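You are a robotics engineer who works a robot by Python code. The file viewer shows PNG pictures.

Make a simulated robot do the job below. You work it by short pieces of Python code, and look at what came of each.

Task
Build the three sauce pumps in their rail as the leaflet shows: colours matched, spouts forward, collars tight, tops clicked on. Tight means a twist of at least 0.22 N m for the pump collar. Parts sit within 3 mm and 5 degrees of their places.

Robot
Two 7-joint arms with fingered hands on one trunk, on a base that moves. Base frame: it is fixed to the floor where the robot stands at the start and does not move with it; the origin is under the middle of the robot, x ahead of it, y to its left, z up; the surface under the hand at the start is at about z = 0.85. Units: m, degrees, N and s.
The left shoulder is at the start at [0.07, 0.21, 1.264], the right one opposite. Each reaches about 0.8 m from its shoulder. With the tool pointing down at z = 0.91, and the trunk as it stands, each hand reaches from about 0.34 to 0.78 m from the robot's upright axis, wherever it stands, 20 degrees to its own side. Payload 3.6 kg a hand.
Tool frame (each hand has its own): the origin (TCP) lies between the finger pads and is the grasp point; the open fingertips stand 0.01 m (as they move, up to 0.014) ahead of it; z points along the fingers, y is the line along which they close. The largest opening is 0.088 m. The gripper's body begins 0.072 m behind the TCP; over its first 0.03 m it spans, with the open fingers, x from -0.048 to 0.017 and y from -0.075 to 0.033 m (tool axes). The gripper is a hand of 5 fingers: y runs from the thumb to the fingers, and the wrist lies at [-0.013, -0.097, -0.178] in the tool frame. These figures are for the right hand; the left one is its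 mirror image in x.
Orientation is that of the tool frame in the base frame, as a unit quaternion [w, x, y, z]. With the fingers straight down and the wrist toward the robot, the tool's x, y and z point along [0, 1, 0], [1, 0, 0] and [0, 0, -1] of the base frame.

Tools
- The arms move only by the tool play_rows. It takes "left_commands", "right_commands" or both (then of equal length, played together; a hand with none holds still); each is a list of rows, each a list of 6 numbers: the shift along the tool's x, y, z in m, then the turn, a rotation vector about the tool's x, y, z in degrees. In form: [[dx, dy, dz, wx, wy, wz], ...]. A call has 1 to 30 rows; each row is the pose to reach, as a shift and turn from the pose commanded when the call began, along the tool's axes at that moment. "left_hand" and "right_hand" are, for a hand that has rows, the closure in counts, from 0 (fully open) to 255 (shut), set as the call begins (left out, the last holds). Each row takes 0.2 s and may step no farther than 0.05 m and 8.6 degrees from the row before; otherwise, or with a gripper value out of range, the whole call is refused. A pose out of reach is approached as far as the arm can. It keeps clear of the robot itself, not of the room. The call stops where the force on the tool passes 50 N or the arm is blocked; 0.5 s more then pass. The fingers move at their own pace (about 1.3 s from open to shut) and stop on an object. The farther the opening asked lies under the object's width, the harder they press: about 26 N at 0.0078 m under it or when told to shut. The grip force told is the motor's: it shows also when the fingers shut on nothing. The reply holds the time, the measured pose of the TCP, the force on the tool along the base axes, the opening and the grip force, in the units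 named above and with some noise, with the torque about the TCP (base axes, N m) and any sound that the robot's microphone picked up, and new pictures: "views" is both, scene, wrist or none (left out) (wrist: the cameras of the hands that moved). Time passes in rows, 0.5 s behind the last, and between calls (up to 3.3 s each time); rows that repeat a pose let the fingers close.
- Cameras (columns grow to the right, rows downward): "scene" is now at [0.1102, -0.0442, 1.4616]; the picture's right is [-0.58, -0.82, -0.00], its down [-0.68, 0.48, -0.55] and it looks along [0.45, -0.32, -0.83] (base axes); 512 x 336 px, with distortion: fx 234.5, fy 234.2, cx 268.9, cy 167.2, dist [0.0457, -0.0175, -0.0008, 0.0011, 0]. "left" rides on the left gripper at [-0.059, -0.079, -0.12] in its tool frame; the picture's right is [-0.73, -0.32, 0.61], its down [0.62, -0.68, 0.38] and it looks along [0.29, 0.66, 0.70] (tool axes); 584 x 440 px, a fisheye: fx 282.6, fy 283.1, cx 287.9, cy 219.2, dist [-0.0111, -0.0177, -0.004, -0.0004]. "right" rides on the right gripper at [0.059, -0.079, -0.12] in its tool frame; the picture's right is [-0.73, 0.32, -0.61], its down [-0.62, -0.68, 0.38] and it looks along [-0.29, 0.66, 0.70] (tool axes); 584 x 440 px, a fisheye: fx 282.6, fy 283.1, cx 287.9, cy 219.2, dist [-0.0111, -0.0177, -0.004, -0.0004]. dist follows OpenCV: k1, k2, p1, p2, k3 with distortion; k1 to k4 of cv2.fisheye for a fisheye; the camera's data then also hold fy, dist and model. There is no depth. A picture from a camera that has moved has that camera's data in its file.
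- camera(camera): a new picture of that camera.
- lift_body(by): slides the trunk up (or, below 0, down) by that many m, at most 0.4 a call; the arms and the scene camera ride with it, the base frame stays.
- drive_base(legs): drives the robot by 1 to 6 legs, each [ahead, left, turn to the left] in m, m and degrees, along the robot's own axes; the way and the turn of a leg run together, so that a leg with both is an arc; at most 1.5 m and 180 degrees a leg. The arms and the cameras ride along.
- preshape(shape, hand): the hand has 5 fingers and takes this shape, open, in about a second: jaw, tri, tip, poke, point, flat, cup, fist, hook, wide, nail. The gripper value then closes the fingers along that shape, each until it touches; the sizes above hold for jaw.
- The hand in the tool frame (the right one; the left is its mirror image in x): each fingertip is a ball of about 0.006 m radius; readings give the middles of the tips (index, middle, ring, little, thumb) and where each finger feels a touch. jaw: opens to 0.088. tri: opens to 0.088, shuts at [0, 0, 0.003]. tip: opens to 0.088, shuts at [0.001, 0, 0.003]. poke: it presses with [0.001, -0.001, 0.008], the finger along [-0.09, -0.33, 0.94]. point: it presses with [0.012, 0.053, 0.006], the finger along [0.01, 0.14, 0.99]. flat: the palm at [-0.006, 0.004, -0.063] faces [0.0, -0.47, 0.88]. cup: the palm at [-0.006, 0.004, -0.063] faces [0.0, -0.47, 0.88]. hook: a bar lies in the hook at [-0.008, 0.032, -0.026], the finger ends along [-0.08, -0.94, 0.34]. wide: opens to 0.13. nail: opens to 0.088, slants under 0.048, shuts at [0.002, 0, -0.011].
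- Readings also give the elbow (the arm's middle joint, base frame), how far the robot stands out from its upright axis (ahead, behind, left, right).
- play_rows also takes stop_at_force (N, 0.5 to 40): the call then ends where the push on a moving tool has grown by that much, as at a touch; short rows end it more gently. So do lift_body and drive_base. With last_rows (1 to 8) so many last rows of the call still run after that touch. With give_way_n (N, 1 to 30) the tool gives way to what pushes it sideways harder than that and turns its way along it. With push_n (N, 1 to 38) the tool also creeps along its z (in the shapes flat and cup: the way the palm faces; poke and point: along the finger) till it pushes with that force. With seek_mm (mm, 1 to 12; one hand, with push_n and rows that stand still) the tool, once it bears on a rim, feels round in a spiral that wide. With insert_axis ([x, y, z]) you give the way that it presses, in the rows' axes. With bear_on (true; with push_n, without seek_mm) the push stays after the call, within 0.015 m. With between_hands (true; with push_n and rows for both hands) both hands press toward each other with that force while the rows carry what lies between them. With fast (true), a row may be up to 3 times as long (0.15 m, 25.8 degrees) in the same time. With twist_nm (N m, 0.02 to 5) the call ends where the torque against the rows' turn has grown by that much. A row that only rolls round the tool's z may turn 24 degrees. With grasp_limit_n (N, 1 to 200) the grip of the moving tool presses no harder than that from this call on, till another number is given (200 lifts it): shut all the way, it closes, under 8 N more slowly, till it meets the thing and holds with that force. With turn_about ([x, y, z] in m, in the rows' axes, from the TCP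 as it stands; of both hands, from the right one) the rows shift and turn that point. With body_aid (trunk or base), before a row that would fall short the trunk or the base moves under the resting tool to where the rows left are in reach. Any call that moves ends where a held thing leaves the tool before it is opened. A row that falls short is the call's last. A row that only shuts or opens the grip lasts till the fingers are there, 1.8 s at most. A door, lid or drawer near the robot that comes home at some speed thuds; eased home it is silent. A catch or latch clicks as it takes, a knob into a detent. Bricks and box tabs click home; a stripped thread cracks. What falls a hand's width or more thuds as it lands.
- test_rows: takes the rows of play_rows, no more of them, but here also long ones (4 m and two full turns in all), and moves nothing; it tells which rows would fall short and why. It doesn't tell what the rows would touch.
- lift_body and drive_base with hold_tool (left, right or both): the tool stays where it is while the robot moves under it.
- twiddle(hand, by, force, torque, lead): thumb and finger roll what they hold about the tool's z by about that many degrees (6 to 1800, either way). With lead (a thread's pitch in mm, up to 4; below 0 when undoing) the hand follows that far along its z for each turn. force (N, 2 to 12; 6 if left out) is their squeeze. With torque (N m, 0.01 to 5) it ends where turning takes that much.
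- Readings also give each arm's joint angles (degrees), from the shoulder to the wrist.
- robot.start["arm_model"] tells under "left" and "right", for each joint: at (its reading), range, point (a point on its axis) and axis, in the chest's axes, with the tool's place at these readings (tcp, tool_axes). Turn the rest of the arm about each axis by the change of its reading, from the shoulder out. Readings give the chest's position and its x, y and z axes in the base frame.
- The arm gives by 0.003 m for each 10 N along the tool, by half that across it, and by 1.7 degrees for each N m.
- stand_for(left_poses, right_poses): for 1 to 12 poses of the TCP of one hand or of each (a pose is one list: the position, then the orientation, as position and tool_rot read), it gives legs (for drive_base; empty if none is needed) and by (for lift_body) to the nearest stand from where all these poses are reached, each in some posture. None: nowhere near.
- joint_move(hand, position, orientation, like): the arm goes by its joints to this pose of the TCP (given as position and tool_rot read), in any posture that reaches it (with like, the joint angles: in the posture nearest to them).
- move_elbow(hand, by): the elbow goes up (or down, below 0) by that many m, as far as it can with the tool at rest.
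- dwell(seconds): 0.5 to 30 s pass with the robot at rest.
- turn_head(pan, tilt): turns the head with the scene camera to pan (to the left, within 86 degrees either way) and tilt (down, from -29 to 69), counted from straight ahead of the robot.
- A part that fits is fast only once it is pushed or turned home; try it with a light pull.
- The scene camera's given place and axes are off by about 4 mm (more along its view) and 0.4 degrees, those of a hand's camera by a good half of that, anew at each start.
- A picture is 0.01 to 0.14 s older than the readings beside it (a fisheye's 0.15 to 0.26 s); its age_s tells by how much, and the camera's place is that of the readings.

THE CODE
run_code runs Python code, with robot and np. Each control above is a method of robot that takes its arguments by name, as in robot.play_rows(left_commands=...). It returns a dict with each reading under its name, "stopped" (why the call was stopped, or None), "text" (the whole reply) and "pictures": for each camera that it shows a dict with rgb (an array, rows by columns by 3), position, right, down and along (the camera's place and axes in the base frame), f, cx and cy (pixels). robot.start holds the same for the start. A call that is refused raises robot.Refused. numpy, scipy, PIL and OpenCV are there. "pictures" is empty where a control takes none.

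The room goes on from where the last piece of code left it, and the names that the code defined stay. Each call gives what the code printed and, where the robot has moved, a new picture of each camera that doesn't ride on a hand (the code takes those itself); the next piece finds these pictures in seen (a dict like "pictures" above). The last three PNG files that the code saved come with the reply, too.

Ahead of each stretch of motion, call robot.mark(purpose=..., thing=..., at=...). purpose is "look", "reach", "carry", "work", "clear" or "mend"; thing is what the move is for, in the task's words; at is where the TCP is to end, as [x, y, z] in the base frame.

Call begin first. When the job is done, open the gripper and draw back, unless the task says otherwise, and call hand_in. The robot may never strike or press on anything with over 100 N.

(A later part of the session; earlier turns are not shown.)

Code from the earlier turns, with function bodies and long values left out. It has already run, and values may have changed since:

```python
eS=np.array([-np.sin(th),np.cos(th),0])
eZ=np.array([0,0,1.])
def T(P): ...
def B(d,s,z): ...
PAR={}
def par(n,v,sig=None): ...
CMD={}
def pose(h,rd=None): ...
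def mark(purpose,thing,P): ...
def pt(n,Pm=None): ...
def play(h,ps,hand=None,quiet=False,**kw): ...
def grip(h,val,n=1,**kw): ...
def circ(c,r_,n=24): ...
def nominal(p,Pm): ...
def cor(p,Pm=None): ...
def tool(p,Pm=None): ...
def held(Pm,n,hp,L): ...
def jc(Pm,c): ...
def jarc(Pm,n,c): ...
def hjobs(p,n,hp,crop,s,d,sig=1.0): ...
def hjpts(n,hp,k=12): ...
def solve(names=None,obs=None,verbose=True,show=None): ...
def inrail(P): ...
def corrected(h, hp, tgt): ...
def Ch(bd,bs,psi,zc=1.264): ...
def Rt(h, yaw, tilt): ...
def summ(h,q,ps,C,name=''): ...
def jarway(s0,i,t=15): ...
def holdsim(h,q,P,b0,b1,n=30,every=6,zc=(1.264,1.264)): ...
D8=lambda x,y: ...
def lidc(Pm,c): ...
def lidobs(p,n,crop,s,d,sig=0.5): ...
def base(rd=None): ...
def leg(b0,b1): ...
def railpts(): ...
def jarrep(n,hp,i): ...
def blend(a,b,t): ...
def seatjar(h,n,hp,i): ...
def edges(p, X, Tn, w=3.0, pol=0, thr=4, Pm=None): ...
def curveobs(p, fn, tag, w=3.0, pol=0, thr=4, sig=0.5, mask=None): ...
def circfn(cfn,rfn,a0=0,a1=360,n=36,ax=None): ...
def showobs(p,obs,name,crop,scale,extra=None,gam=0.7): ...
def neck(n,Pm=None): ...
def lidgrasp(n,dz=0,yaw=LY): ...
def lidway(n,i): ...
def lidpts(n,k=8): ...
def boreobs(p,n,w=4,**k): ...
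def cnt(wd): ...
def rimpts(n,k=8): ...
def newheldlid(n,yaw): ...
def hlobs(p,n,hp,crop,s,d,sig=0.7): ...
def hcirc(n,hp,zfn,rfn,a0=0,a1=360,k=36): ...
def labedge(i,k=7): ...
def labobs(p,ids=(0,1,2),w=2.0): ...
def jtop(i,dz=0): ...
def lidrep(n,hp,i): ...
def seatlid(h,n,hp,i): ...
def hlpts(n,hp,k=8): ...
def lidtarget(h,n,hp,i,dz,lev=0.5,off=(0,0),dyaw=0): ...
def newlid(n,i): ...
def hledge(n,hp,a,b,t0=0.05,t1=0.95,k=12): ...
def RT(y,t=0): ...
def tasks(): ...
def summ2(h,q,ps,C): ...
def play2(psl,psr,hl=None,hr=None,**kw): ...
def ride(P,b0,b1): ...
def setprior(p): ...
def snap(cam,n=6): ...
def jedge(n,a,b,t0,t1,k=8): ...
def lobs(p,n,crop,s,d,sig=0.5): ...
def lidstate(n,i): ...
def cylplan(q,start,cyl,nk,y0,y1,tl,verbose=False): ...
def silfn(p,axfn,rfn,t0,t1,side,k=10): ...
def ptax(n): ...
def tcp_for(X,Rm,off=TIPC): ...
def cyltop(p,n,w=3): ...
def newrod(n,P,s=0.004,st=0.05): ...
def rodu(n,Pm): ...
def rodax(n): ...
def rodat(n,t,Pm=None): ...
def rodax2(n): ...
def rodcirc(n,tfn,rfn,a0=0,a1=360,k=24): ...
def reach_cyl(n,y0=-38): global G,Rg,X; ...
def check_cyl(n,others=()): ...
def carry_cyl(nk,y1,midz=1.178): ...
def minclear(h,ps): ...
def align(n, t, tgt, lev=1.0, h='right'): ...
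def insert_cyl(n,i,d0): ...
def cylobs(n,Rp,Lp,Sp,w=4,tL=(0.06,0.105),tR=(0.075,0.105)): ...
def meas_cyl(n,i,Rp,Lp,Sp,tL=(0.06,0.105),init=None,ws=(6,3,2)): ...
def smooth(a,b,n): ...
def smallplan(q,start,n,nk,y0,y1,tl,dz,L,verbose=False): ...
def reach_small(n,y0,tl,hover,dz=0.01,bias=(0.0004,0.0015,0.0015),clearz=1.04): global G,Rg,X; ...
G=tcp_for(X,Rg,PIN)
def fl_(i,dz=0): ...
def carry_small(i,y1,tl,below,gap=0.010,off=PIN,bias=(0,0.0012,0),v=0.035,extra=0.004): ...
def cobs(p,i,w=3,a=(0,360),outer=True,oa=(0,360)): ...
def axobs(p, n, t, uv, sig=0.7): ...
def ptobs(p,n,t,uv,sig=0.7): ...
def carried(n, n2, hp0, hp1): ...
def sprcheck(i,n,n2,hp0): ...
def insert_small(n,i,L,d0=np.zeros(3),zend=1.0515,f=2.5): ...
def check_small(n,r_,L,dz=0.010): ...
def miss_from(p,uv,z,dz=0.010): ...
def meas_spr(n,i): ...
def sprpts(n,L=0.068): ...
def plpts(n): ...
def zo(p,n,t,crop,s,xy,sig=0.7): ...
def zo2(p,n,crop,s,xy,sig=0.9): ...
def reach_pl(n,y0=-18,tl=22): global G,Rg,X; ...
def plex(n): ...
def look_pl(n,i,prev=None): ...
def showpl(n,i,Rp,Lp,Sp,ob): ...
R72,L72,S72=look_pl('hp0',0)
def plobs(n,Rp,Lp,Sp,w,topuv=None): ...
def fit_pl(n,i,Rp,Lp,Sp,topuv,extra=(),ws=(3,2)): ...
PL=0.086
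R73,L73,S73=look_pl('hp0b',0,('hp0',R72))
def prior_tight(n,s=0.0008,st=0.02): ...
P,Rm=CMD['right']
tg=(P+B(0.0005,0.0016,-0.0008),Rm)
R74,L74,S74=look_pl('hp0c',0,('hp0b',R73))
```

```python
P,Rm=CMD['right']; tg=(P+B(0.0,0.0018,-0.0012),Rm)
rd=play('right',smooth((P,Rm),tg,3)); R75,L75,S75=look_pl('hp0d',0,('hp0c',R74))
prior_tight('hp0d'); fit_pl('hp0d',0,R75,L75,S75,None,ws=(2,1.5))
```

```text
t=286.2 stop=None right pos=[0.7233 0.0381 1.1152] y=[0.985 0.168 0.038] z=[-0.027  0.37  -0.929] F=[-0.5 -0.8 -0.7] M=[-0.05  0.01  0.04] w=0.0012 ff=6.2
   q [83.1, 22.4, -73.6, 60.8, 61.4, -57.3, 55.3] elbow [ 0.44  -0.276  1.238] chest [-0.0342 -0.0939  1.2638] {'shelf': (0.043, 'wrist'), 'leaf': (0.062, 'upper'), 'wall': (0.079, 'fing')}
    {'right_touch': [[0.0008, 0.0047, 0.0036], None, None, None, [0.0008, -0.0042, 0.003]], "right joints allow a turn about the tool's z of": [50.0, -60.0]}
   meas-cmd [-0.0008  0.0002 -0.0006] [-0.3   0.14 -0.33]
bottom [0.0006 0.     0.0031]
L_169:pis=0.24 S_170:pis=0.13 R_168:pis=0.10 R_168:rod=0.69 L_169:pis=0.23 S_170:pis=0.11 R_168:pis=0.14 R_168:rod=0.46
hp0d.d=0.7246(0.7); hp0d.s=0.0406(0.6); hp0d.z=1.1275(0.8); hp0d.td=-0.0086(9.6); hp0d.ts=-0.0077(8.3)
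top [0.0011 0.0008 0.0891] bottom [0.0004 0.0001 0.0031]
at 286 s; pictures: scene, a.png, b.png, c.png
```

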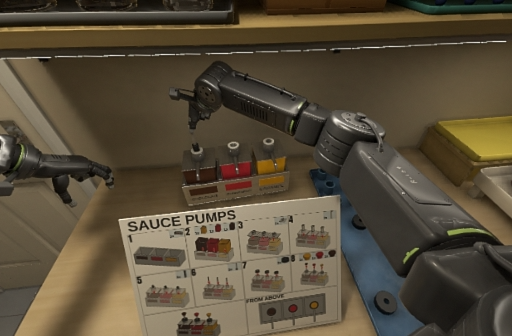

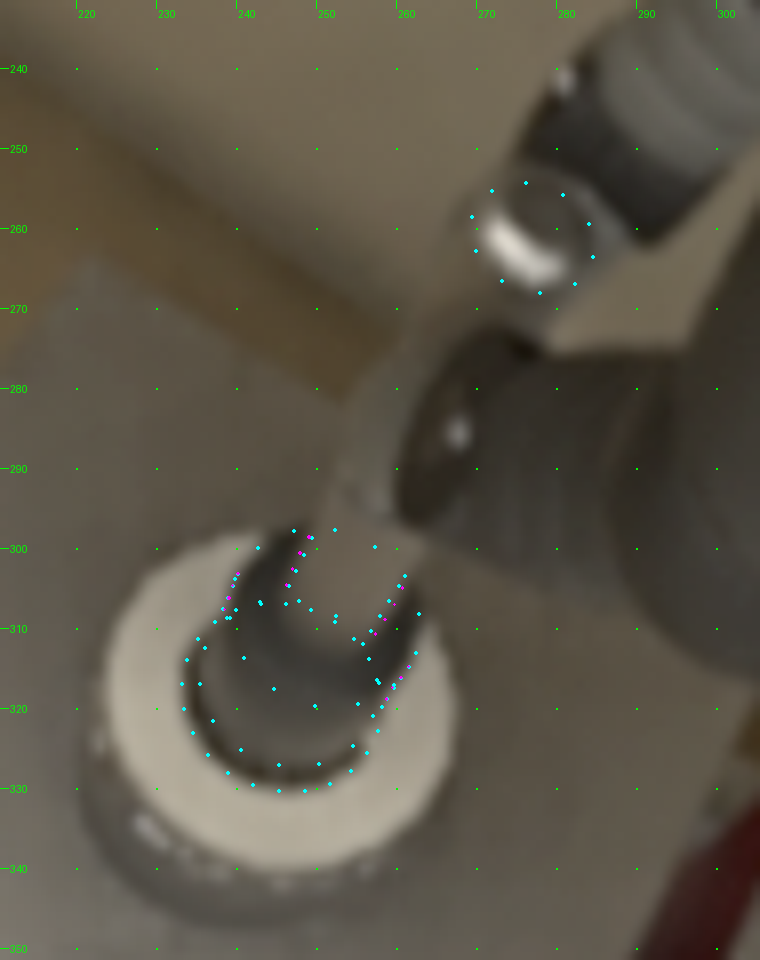

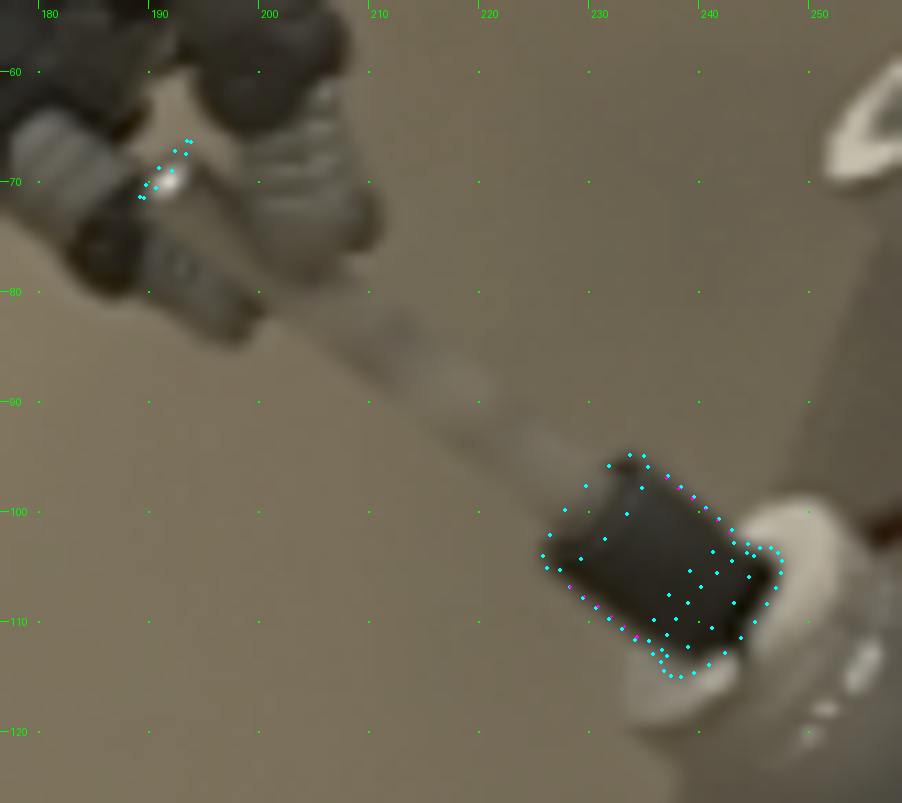

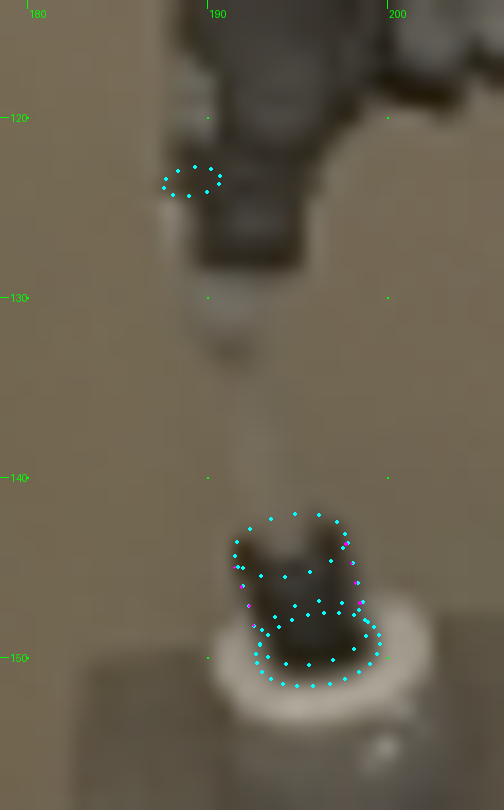

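```python
def lower_pl(n,i,d0=np.zeros(3),zend=1.052,f=2.0):
    P,Rm=CMD['right']; N=pt('c%d'%i); gap=(rodat(n,PL)-N)[2]; off=(rodat(n,0.013)-N)*[1,1,0]; z0=pose('right')[0][2]
    ks=list(np.arange(0.0015,gap-0.002,0.003))+list(gap+np.array([-0.001,0.001,0.003,0.006]))
    ks+=list(np.arange(ks[-1]+0.0045,z0-zend,0.0045))+[z0-zend]
    ps=[(P+(d0*min(1,0.6+k/0.0075))*(1-s_)-off*s_-k*eZ,Rm) for k in ks for s_ in [np.clip((k-gap-0.008)/0.025,0,1)]]
    rd=play('right',ps,stop_at_force=f); print('went down',(z0-pose('right')[0][2]).round(4),'gap was',gap.round(4)); return rd
rd=lower_pl('hp0d',0)
R76,L76,S76=look_pl('hp0e',0,('hp0d',R75))
```

```text
t=289.1 stop=stopped in row 12 (right hand): the force on the tool changed by as much as was asked; the commanded pose now lies on the row's line, as far along as the tool got right pos=[0.7232 0.0374 1.0811] y=[0.985 0.168 0.038] z=[-0.027  0.37  -0.929] F=[0.1 0.7 0.6] M=[ 0.02 -0.01 -0.02] w=0.0008 ff=6.0
   q [79.5, 22.5, -73.8, 60.9, 59.1, -54.3, 56.0] elbow [ 0.435 -0.279  1.216] chest [-0.0341 -0.0939  1.2637] {'shelf': (0.077, 'wrist'), 'leaf': (0.044, 'upper'), 'wall': (0.079, 'fing')}
    {'right_touch': [[0.001, 0.0046, 0.0036], None, None, None, [0.0, -0.0038, 0.0026]], "right joints allow a turn about the tool's z of": [50.0, -60.0], 'stopped in row 12 (right hand)': "the force on the tool changed by as much as was asked; the commanded pose now lies on the row's line, as far along as the tool got"}
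   meas-cmd [0. 0. 0.] [0. 0. 0.]
went down 0.0341 gap was 0.0031
bottom [-0.0009 -0.0006 -0.0313]
at 289 s; pictures: scene, a.png, b.png, c.png
```

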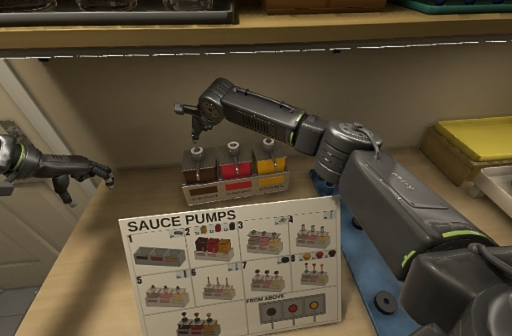

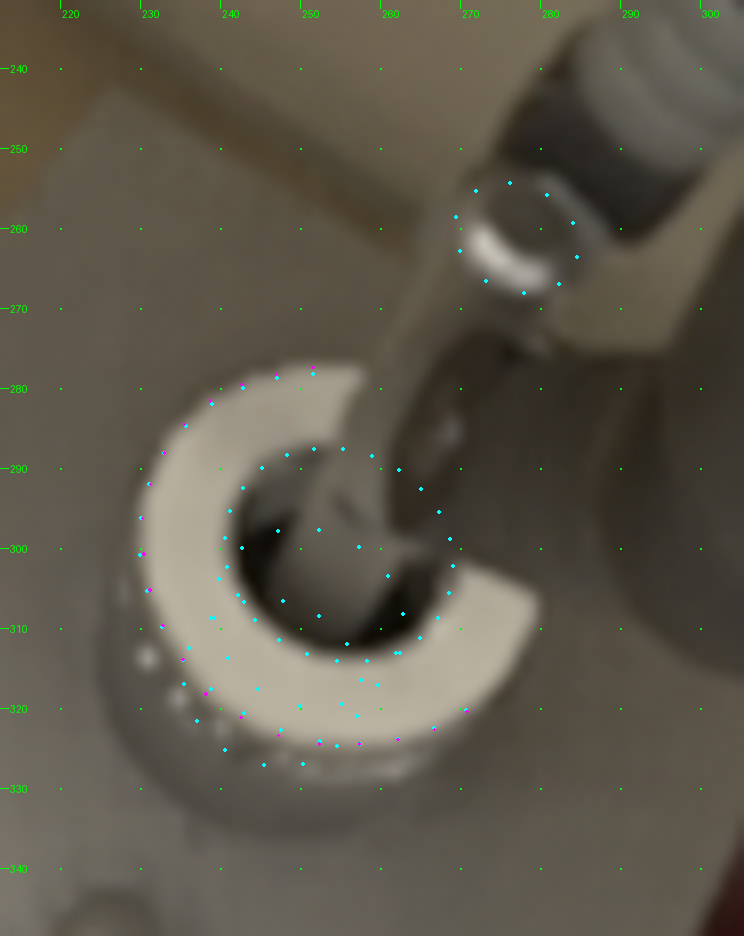

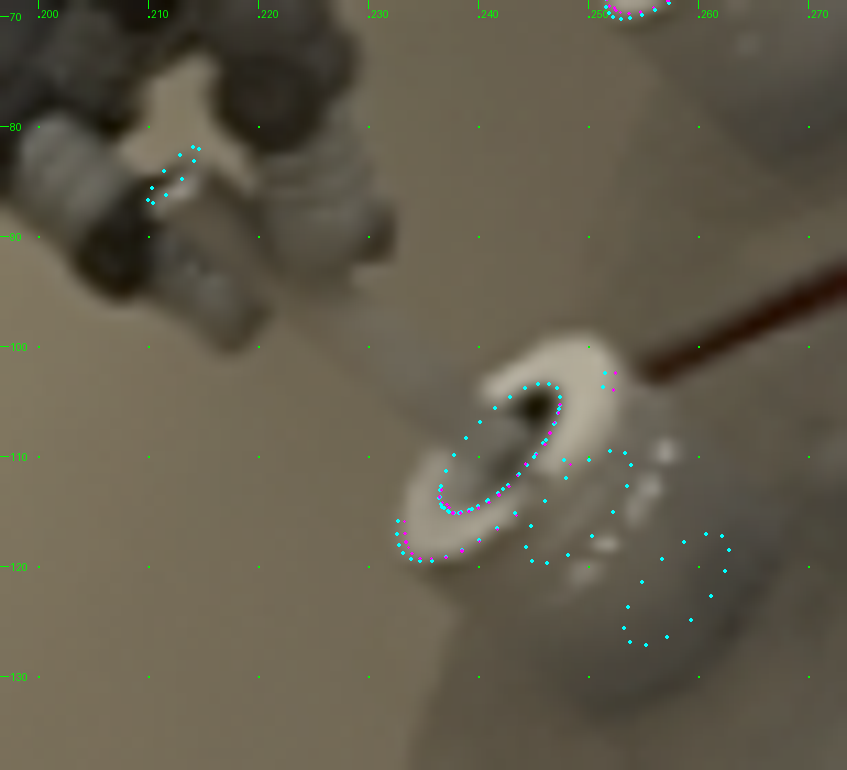

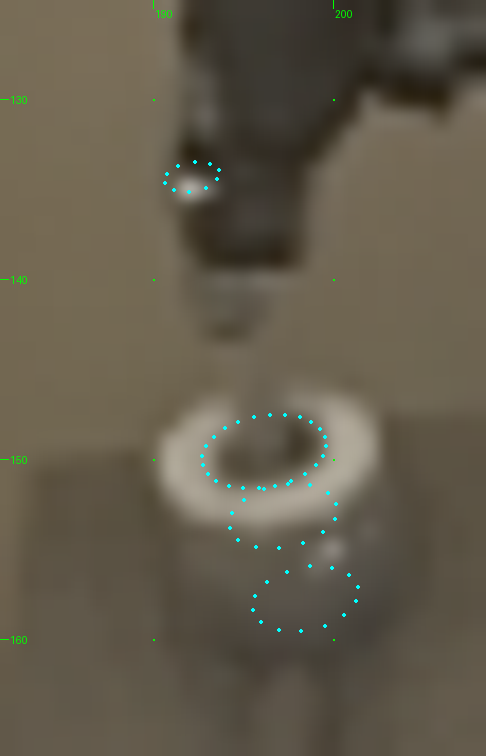

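```python
mark('clear','plunger',CMD['right'][0]); rd=grip('right',cnt(0.036),2)
R77=snap('right'); L77=snap('left'); S77=snap('scene')
ex=np.vstack([plpts('hp0e')[:10],circ(pt('c0'),0.01)])
showobs(R77,[],'a.png',(220,230,320,340),8,ex); showobs(L77,[],'b.png',(195,65,275,135),11,ex)
```

```text
t=290.8 stop=None right pos=[0.7228 0.0373 1.0812] y=[0.985 0.168 0.038] z=[-0.027  0.37  -0.929] F=[ 0.8 -0.4 -1.3] M=[-0.03 -0.02  0.01] w=0.0372 ff=0.1
   q [79.5, 22.6, -73.8, 61.0, 59.0, -54.3, 56.1] elbow [ 0.435 -0.279  1.216] chest [-0.0344 -0.0939  1.2638] {'shelf': (0.077, 'wrist'), 'leaf': (0.044, 'upper'), 'wall': (0.08, 'fing')}
    {'left_mean force': [-0.1, 0.14, 0.17], 'right_mean force': [0.12, -0.04, 0.16], "right joints allow a turn about the tool's z of": [50.0, -60.0]}
   meas-cmd [-0.0004 -0.0002  0.0001] [0. 0. 0.]
at 291 s; pictures: scene, a.png, b.png
```

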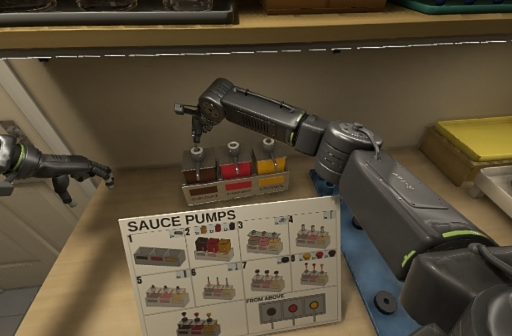

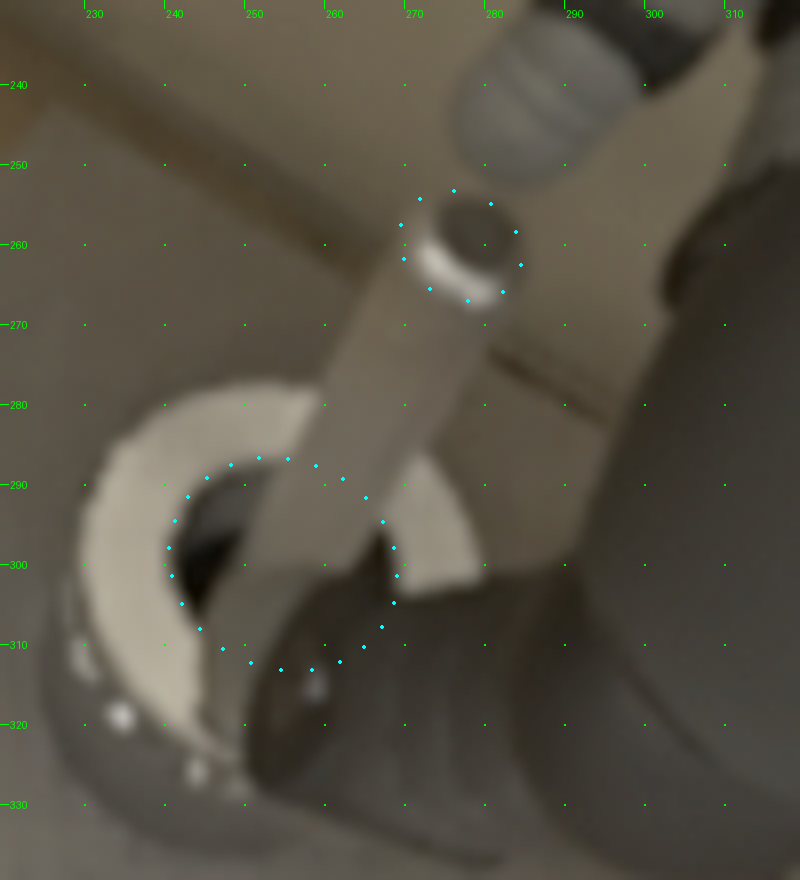

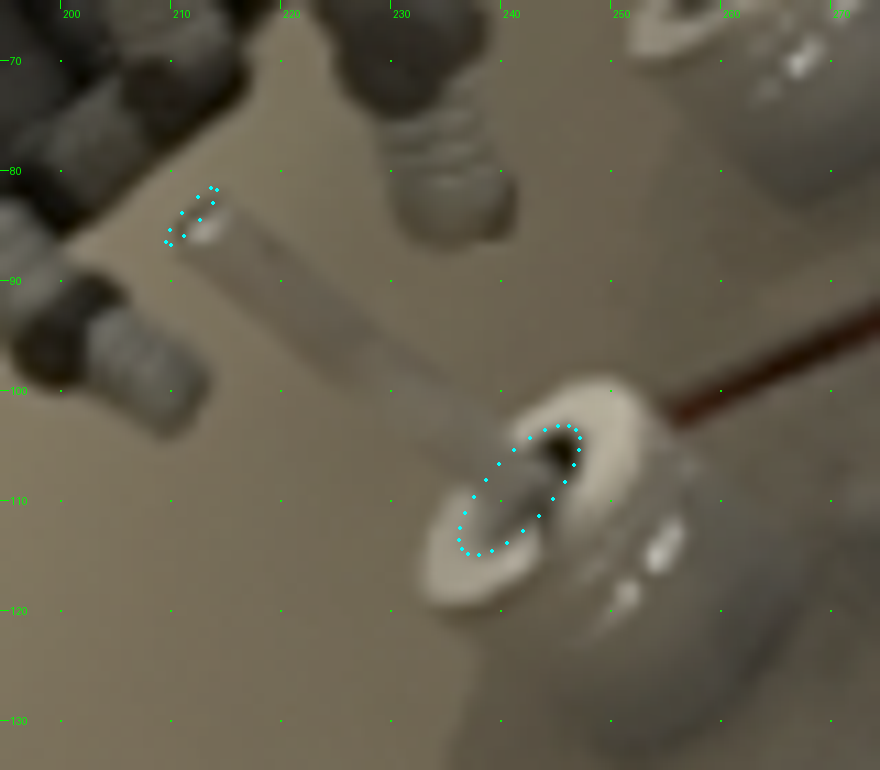

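```python
ps=reach_pl('pl1'); mc=minclear('right',ps); print(mc,[T(p[0]).round(3).tolist() for p in ps])
if mc[0]>0.015 and mc[1]<0.002 and mc[2]>5:
    mark('reach','plunger',G); rd=play('right',ps,cnt(0.030))
    R78=check_small('pl1',0.0045,0.07); print(rd['right_fingertips'])
```

```text
(0.047, np.float64(7.048786957579625e-05), np.float64(22.93514259441337)) [[0.722, 0.024, 1.089], [0.719, 0.001, 1.103], [0.716, -0.029, 1.107], [0.712, -0.062, 1.101], [0.709, -0.095, 1.095], [0.705, -0.128, 1.089], [0.702, -0.16, 1.082], [0.698, -0.193, 1.076], [0.695, -0.226, 1.07], [0.691, -0.258, 1.064], [0.688, -0.291, 1.057], [0.684, -0.322, 1.045], [0.681, -0.351, 1.03], [0.678, -0.381, 1.014], [0.675, -0.411, 0.999], [0.672, -0.439, 0.983], [0.67, -0.449, 0.958], [0.67, -0.449, 0.939], [0.67, -0.449, 0.93]]
t=295.9 stop=None right pos=[ 0.6722 -0.4474  0.9273] y=[ 0.951 -0.309  0.   ] z=[ 0.118  0.361 -0.925] F=[-0.4  0.2  0. ] M=[0.01 0.06 0.01] w=0.0282 ff=0.1
   q [53.2, 79.0, -78.9, 77.5, 75.6, -22.3, 51.8] elbow [ 0.295 -0.537  1.214] chest [-0.0347 -0.0954  1.2629] {'shelf': (0.184, 'fore'), 'leaf': (0.168, 'fore'), 'wall': (0.141, 'fing')}
    {"right joints allow a turn about the tool's z of": [100.0, 0.0]}
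   meas-cmd [ 0.0018  0.0021 -0.003 ] [ 0.27 -0.11 -0.  ]
by pose: along y -0.0026 across 0.0022 z 0.0027
[[0.0, 0.0202, 0.0047], [-0.0075, -0.0027, -0.04], [-0.0215, -0.0057, -0.0465], [-0.0308, -0.0073, -0.0524], [0.0001, -0.0221, 0.0035]]
at 296 s; pictures: scene, a.png
```

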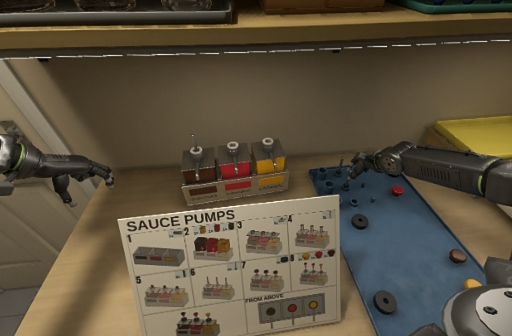

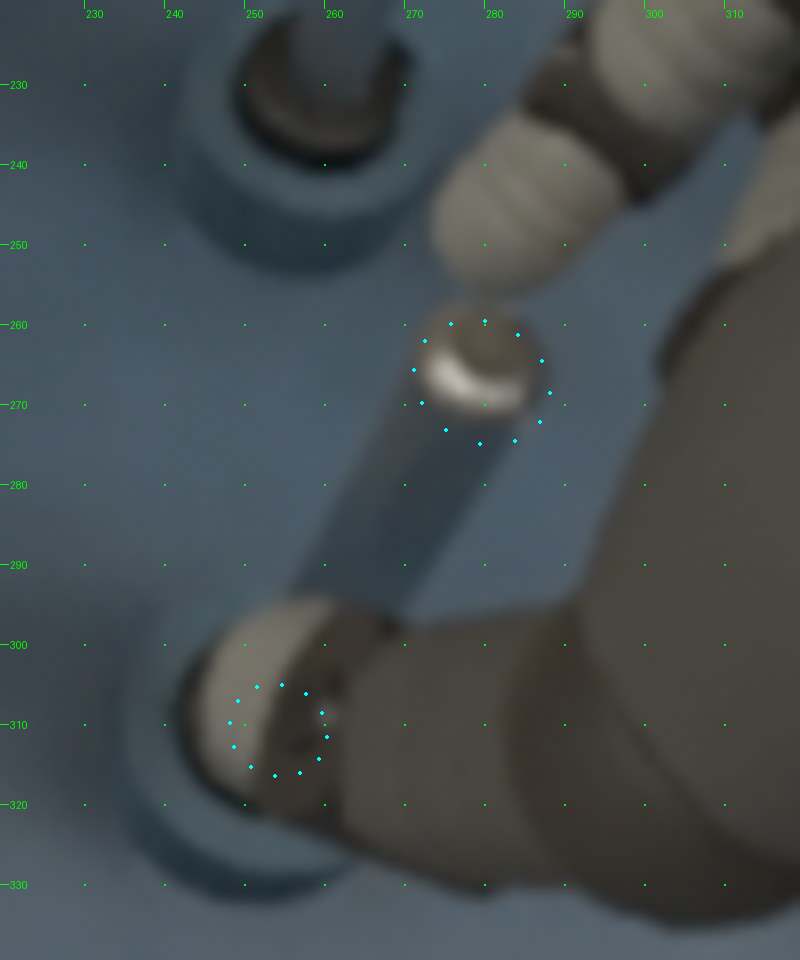

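```python
m=miss_from(R78,(279.3,264.5),0.940,0.013)
P,Rm=CMD['right']; ac=np.cross(Rm[:,1],eZ); ac/=np.linalg.norm(ac)
tg=(P+0.0019*ac-0.0005*Rm[:,1],Rm)
rd=play('right',smooth((P,Rm),tg,3),cnt(0.022)); R79=check_small('pl1',0.0045,0.07); print(rd['right_fingertips'])
```

```text
by picture: along y -0.0006 across 0.0014 z 0.0017
t=297.4 stop=None right pos=[ 0.6704 -0.4512  0.928 ] y=[ 0.951 -0.309 -0.001] z=[ 0.116  0.362 -0.925] F=[ 0.9  0.3 -0.8] M=[-0.02  0.03 -0.01] w=0.0233 ff=0.1
   q [53.1, 79.2, -78.9, 77.5, 76.1, -22.1, 51.3] elbow [ 0.293 -0.537  1.215] chest [-0.0347 -0.0954  1.2629] {'shelf': (0.184, 'fore'), 'leaf': (0.169, 'fore'), 'wall': (0.143, 'fing')}
    {"right joints allow a turn about the tool's z of": [100.0, 0.0]}
   meas-cmd [ 0.0011 -0.0001 -0.0023] [ 0.34 -0.03  0.02]
by pose: along y -0.002 across -0.0013 z 0.0023
[[-0.0006, 0.0163, 0.0028], [-0.0075, -0.0027, -0.04], [-0.0215, -0.0057, -0.0465], [-0.0313, -0.0072, -0.051], [-0.0003, -0.018, 0.0021]]
at 297 s; pictures: scene, a.png
```

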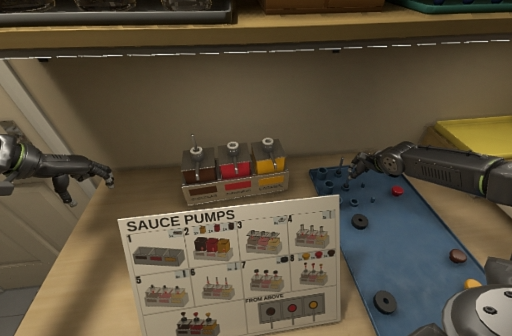

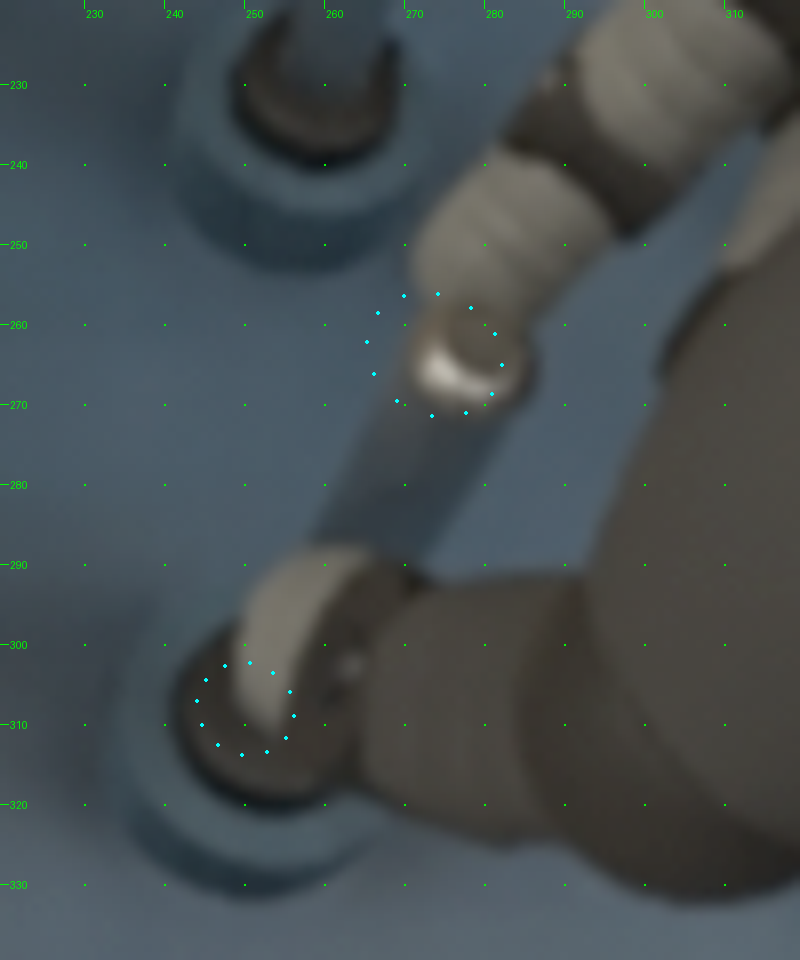

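```python
m=miss_from(R79,(278.6,264.3),0.940,0.013)
P,Rm=CMD['right']; tg=(P+0.0011*ac,Rm)
rd=play('right',smooth((P,Rm),tg,2)); R80=check_small('pl1',0.0045,0.07); print(rd['right_fingertips'])
```

```text
by picture: along y -0.0004 across 0.0011 z 0.0014
t=298.3 stop=None right pos=[ 0.6694 -0.4513  0.9283] y=[ 0.951 -0.309 -0.001] z=[ 0.116  0.362 -0.925] F=[0.4 0.3 0.3] M=[ 0.06 -0.04 -0.03] w=0.0231 ff=0.0
   q [53.0, 79.3, -78.9, 77.5, 76.2, -22.0, 51.2] elbow [ 0.293 -0.537  1.215] chest [-0.0347 -0.0954  1.2629] {'shelf': (0.184, 'fore'), 'leaf': (0.168, 'cam'), 'wall': (0.144, 'fing')}
    {"right joints allow a turn about the tool's z of": [100.0, 0.0]}
   meas-cmd [ 0.0004  0.0009 -0.002 ] [ 0.34 -0.03  0.02]
by pose: along y -0.0016 across -0.0008 z 0.0028
[[-0.0006, 0.0163, 0.0028], [-0.0075, -0.0027, -0.04], [-0.0215, -0.0057, -0.0465], [-0.0313, -0.0072, -0.051], [-0.0003, -0.018, 0.0021]]
at 298 s; pictures: scene, a.png
```

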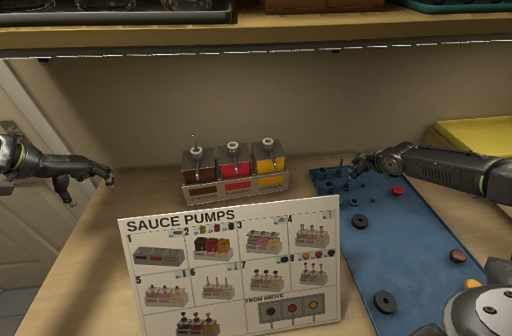

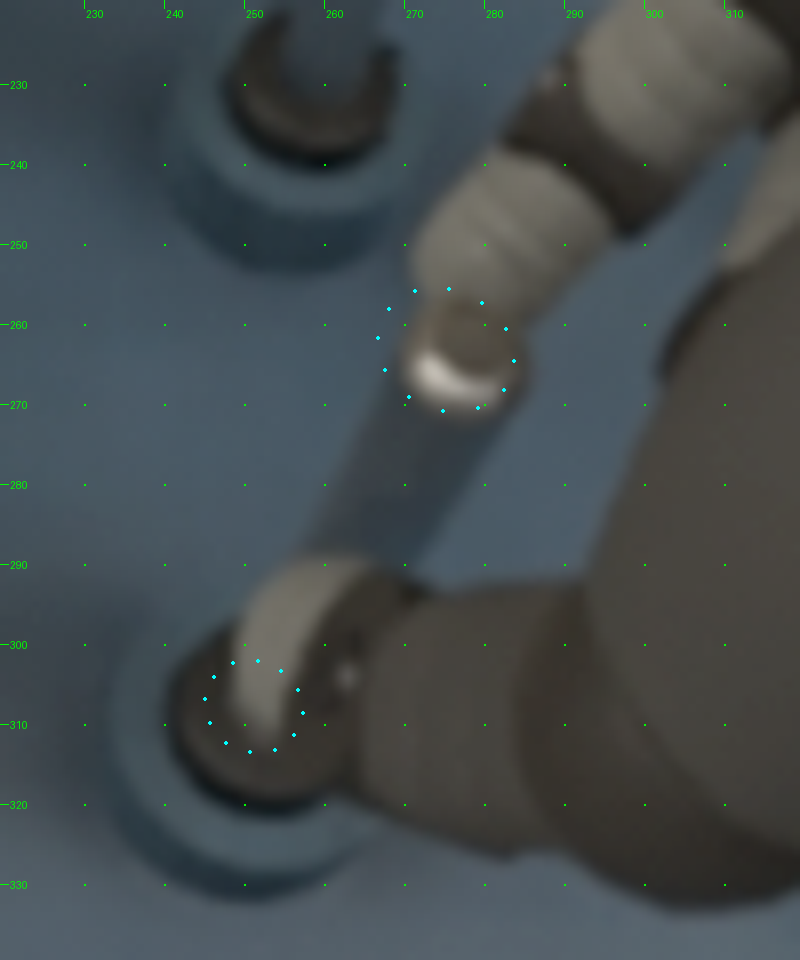

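```python
m=miss_from(R80,(277.7,264.3),0.940,0.013)
rd=grip('right',255,4,grasp_limit_n=6); print(rd['right_fingertips'])
if rd['right_touch'][0] and rd['right_touch'][4] and abs(rd['right_touch'][0][0]-rd['right_touch'][4][0])<0.004:
    ps=carry_small(1,5,22,0.072,gap=0.009,bias=(0,-0.001,0),extra=0.004); mc=minclear('right',ps); print(mc)
    if mc[0]>0.012 and mc[1]<0.002 and mc[2]>5:
        mark('carry','plunger',fl_(1,0.04)); rd=play('right',ps); print(rd['right_fingertips'])
        R81,L81,S81=look_pl('hp1',1); fit_pl('hp1',1,R81,L81,S81,None,ws=(4,2.5,1.5))
```

```text
by picture: along y -0.001 across 0.0006 z 0.0019
t=300.3 stop=None right pos=[ 0.6693 -0.4514  0.9281] y=[ 0.951 -0.309 -0.001] z=[ 0.116  0.362 -0.925] F=[ 0.3  0.4 -0.1] M=[ 0.03 -0.01 -0.03] w=0.0044 ff=6.3
   q [53.0, 79.3, -78.9, 77.6, 76.2, -22.0, 51.2] elbow [ 0.293 -0.537  1.215] chest [-0.0347 -0.0955  1.2629] {'shelf': (0.184, 'fore'), 'leaf': (0.168, 'cam'), 'wall': (0.144, 'fing')}
    {'left_mean force': [-0.03, 0.17, -0.21], 'right_mean force': [0.01, 0.05, 0.17], 'right_touch': [[0.0015, 0.0032, 0.0028], None, None, None, [-0.0001, -0.006, 0.0021]], "right joints allow a turn about the tool's z of": [100.0, 0.0]}
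   meas-cmd [ 0.0003  0.0008 -0.0022] [ 0.34 -0.03  0.02]
[[0.0011, 0.0059, 0.0033], [-0.0071, -0.0026, -0.047], [-0.0211, -0.0062, -0.052], [-0.0301, -0.0066, -0.057], [0.0003, -0.0098, 0.0018]]
(0.019, np.float64(7.199825691311243e-05), np.float64(18.972167210568635))
t=305.6 stop=None right pos=[ 0.7355 -0.0724  1.1231] y=[0.996 0.085 0.003] z=[-0.029  0.377 -0.926] F=[-0.5  0.6 -0.2] M=[ 0.01  0.02 -0.02] w=0.0044 ff=5.5
   q [80.0, 37.2, -68.2, 70.5, 64.0, -61.0, 53.0] elbow [ 0.428 -0.354  1.229] chest [-0.0328 -0.0943  1.2668] {'shelf': (0.032, 'wrist'), 'leaf': (0.073, 'upper'), 'wall': (0.068, 'fing')}
    {'right_touch': [[0.0003, 0.0026, 0.0035], None, None, None, [-0.0003, -0.0057, 0.002]], "right joints allow a turn about the tool's z of": [60.0, -70.0]}
   meas-cmd [-0.0006 -0.0011  0.0008] [ 0.26 -0.15 -0.12]
[[0.0011, 0.0059, 0.0033], [-0.0078, -0.0022, -0.0488], [-0.0202, -0.0048, -0.0547], [-0.0313, -0.0047, -0.0591], [0.0003, -0.0098, 0.0018]]
bottom [ 0.0015 -0.0005  0.0098]
L_181:pis=0.28 S_182:pis=0.23 R_180:pis=0.12 R_180:rod=0.62 L_181:pis=0.29 S_182:pis=0.21 R_180:pis=0.35 R_180:rod=0.69
hp1.d=0.7358(1.7); hp1.s=-0.0696(0.9); hp1.z=1.1337(2.0); hp1.td=-0.0295(22.3); hp1.ts=-0.0074(13.8)
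top [ 0.0006 -0.0006  0.0958] bottom [-0.002  -0.0012  0.0098]
at 306 s; pictures: scene, a.png, b.png, c.png
```

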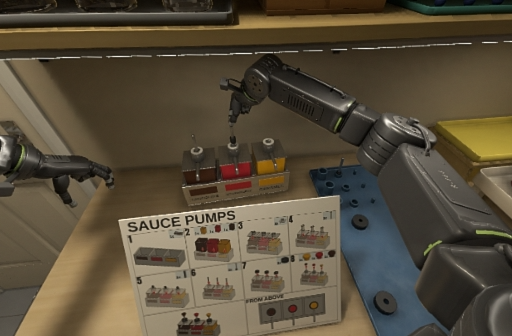

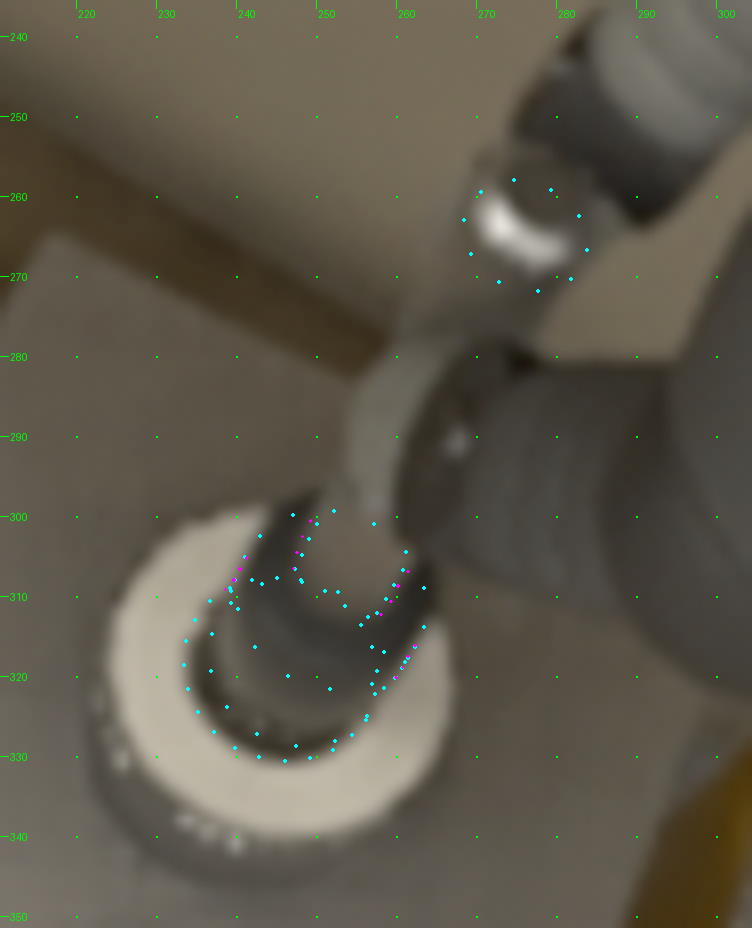

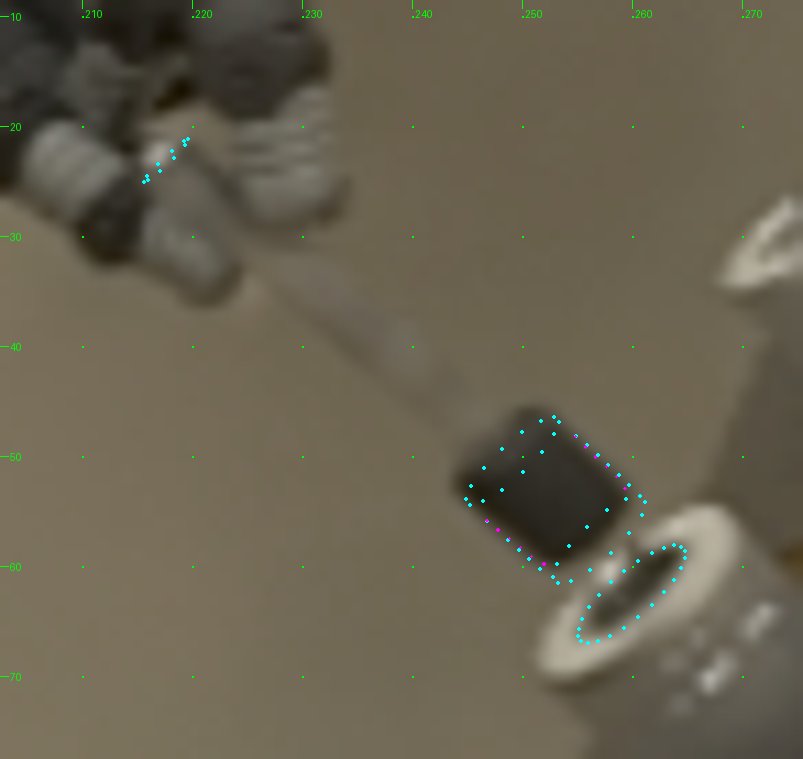

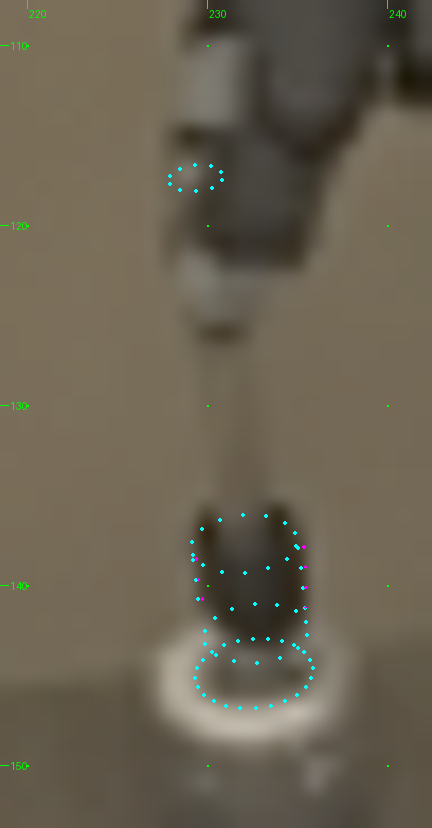

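```python
def fit_pl(n,i,Rp,Lp,Sp,topuv=None,Lc=None,extra=(),ws=(3,2)):
    ns=[n+'.'+k for k in('d','s','z','td','ts')]
    for k,w in enumerate(ws):
        ob=plobs(n,Rp,Lp,Sp,w,topuv)
        if Lc is not None: ob.append(ptobs(Lp,n,0.077,Lc,0.4))
        solve(ns+list(extra),ob,verbose=k==len(ws)-1)
    c=pt('c%d'%i); print('top',T(pt(n)-c),'bottom',T(rodat(n,PL)-c)); showpl(n,i,Rp,Lp,Sp,ob)
fit_pl('hp1',1,R81,L81,S81,(277,261.7),(251.8,52.7),ws=(2,1.5))
tg=align('hp1',PL,pt('c1')+0.0035*eZ,lev=0.7); P,Rm=CMD['right']; print(T(tg[0]-P))
rd=play('right',smooth((P,Rm),tg,4)); R82,L82,S82=look_pl('hp1b',1,('hp1',R81))
prior_tight('hp1b'); fit_pl('hp1b',1,R82,L82,S82,ws=(2,1.5))
```

```text
L_181:pis=0.19 S_182:pis=0.23 R_180:pis=0.16 R_180:rod=0.66 L_181:pis=0.18 S_182:pis=0.23 R_180:pis=0.15 R_180:rod=0.71 R_180:pt=0.05 L_181:pt=0.15
hp1.d=0.7361(0.7); hp1.s=-0.0691(0.5); hp1.z=1.1363(0.6); hp1.td=-0.0306(9.6); hp1.ts=-0.0141(6.7)
top [ 0.0008 -0.0001  0.0984] bottom [-0.0018 -0.0013  0.0124]
[ 0.0002  0.0006 -0.0089]
t=306.8 stop=None right pos=[ 0.7354 -0.0706  1.1125] y=[0.995 0.093 0.021] z=[-0.016  0.384 -0.923] F=[-0.2 -0.1 -1.3] M=[-0.04  0.    0.02] w=0.0049 ff=5.8
   q [78.6, 37.4, -68.3, 71.1, 62.8, -59.0, 53.3] elbow [ 0.427 -0.359  1.227] chest [-0.0328 -0.0942  1.2668] {'shelf': (0.044, 'wrist'), 'leaf': (0.068, 'upper'), 'wall': (0.068, 'fing')}
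    {'right_touch': [[0.001, 0.0033, 0.0028], None, None, None, [0.0013, -0.006, 0.0021]], "right joints allow a turn about the tool's z of": [60.0, -70.0]}
   meas-cmd [-0.0009  0.     -0.0009] [0.11 0.07 0.34]
bottom [-0.0005  0.0005  0.0019]
L_184:pis=0.21 S_185:pis=0.26 R_183:pis=0.52 R_183:rod=0.53 L_184:pis=0.19 S_185:pis=0.18 R_183:pis=0.02 R_183:rod=0.61
hp1b.d=0.7355(0.7); hp1b.s=-0.0676(0.6); hp1b.z=1.1258(0.8); hp1b.td=-0.0261(9.7); hp1b.ts=-0.0107(8.6)
top [0.0003 0.0014 0.0879] bottom [-0.002   0.0005  0.0019]
at 307 s; pictures: scene, a.png, b.png, c.png
```

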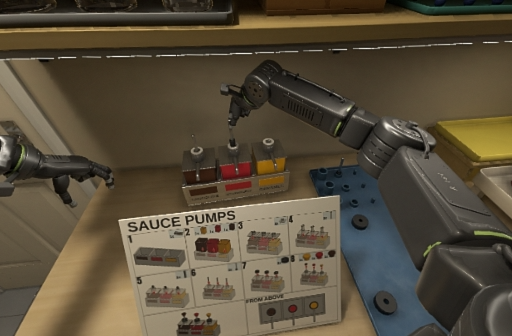

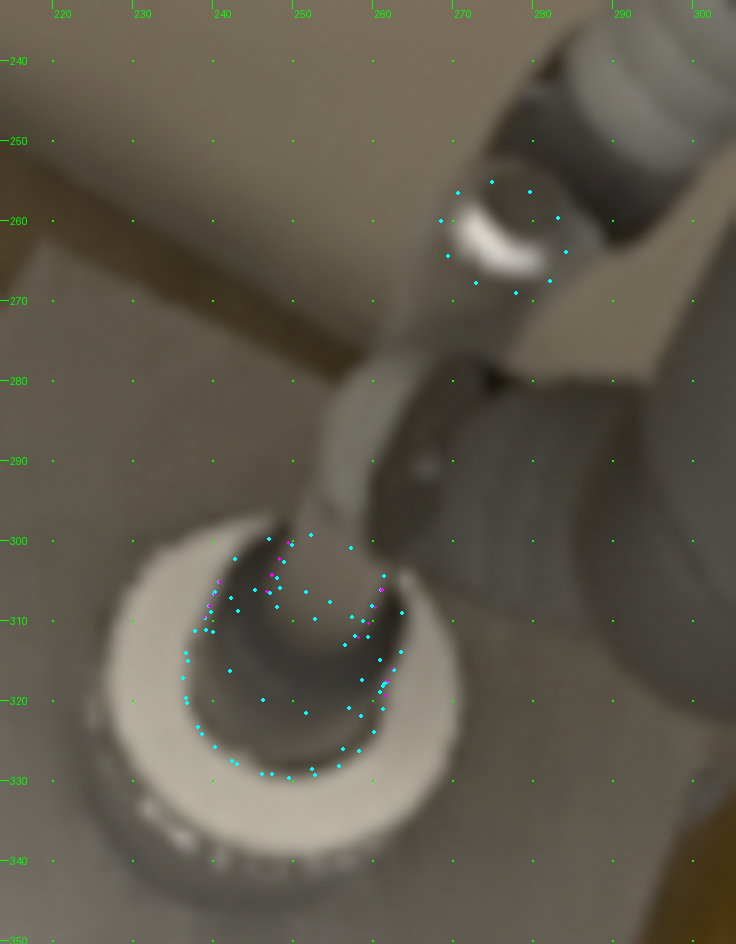

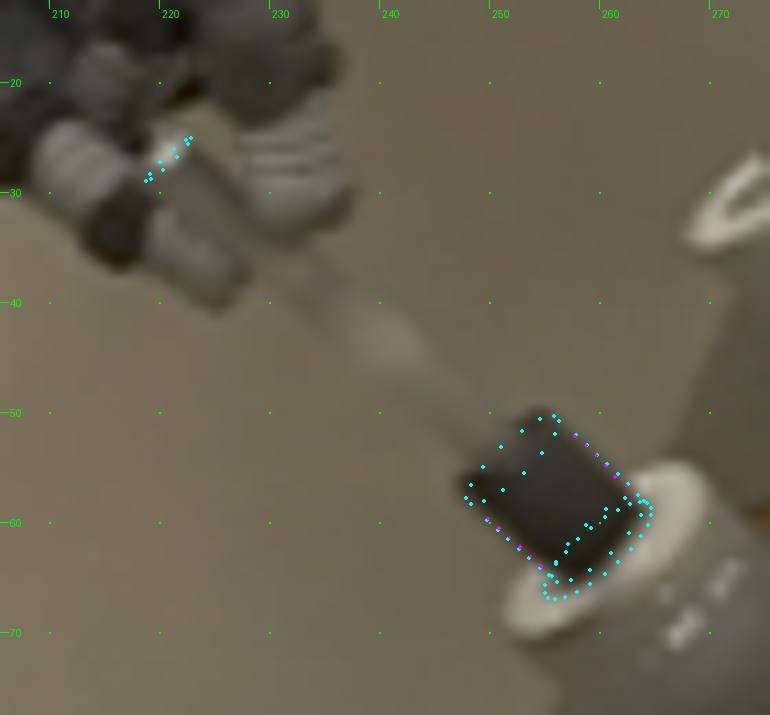

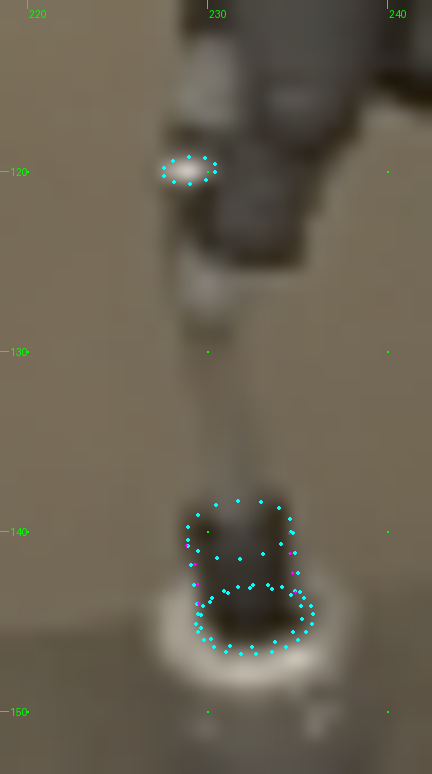

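```python
P,Rm=CMD['right']; tg=(P+B(0.0017,-0.0003,0),Rm)
rd=play('right',smooth((P,Rm),tg,3)); R83,L83,S83=look_pl('hp1c',1,('hp1b',R82))
prior_tight('hp1c'); fit_pl('hp1c',1,R83,L83,S83,ws=(2,1.5))
```

```text
t=307.5 stop=None right pos=[ 0.737  -0.0714  1.1121] y=[0.995 0.093 0.02 ] z=[-0.018  0.385 -0.923] F=[ 0.2 -0.6 -0.7] M=[0.01 0.02 0.  ] w=0.0049 ff=6.0
   q [78.6, 37.4, -68.2, 70.8, 63.0, -59.0, 53.0] elbow [ 0.427 -0.359  1.227] chest [-0.0327 -0.0943  1.2668] {'shelf': (0.044, 'wrist'), 'leaf': (0.068, 'upper'), 'wall': (0.066, 'fing')}
    {'right_touch': [[0.001, 0.0039, 0.0028], None, None, None, [0.0007, -0.0061, 0.0018]], "right joints allow a turn about the tool's z of": [60.0, -70.0]}
   meas-cmd [-0.0011 -0.0005 -0.0013] [0.17 0.16 0.35]
bottom [-0.0009 -0.      0.0009]
L_187:pis=0.29 S_188:pis=0.19 R_186:pis=0.52 R_186:rod=0.61 L_187:pis=0.16 S_188:pis=0.20 R_186:pis=0.32 R_186:rod=0.59
hp1c.d=0.7366(0.7); hp1c.s=-0.0680(0.6); hp1c.z=1.1248(0.8); hp1c.td=-0.0283(9.7); hp1c.ts=-0.0109(8.6)
top [0.0014 0.001  0.0869] bottom [-0.0011  0.0001  0.0009]
at 307 s; pictures: scene, a.png, b.png, c.png
```

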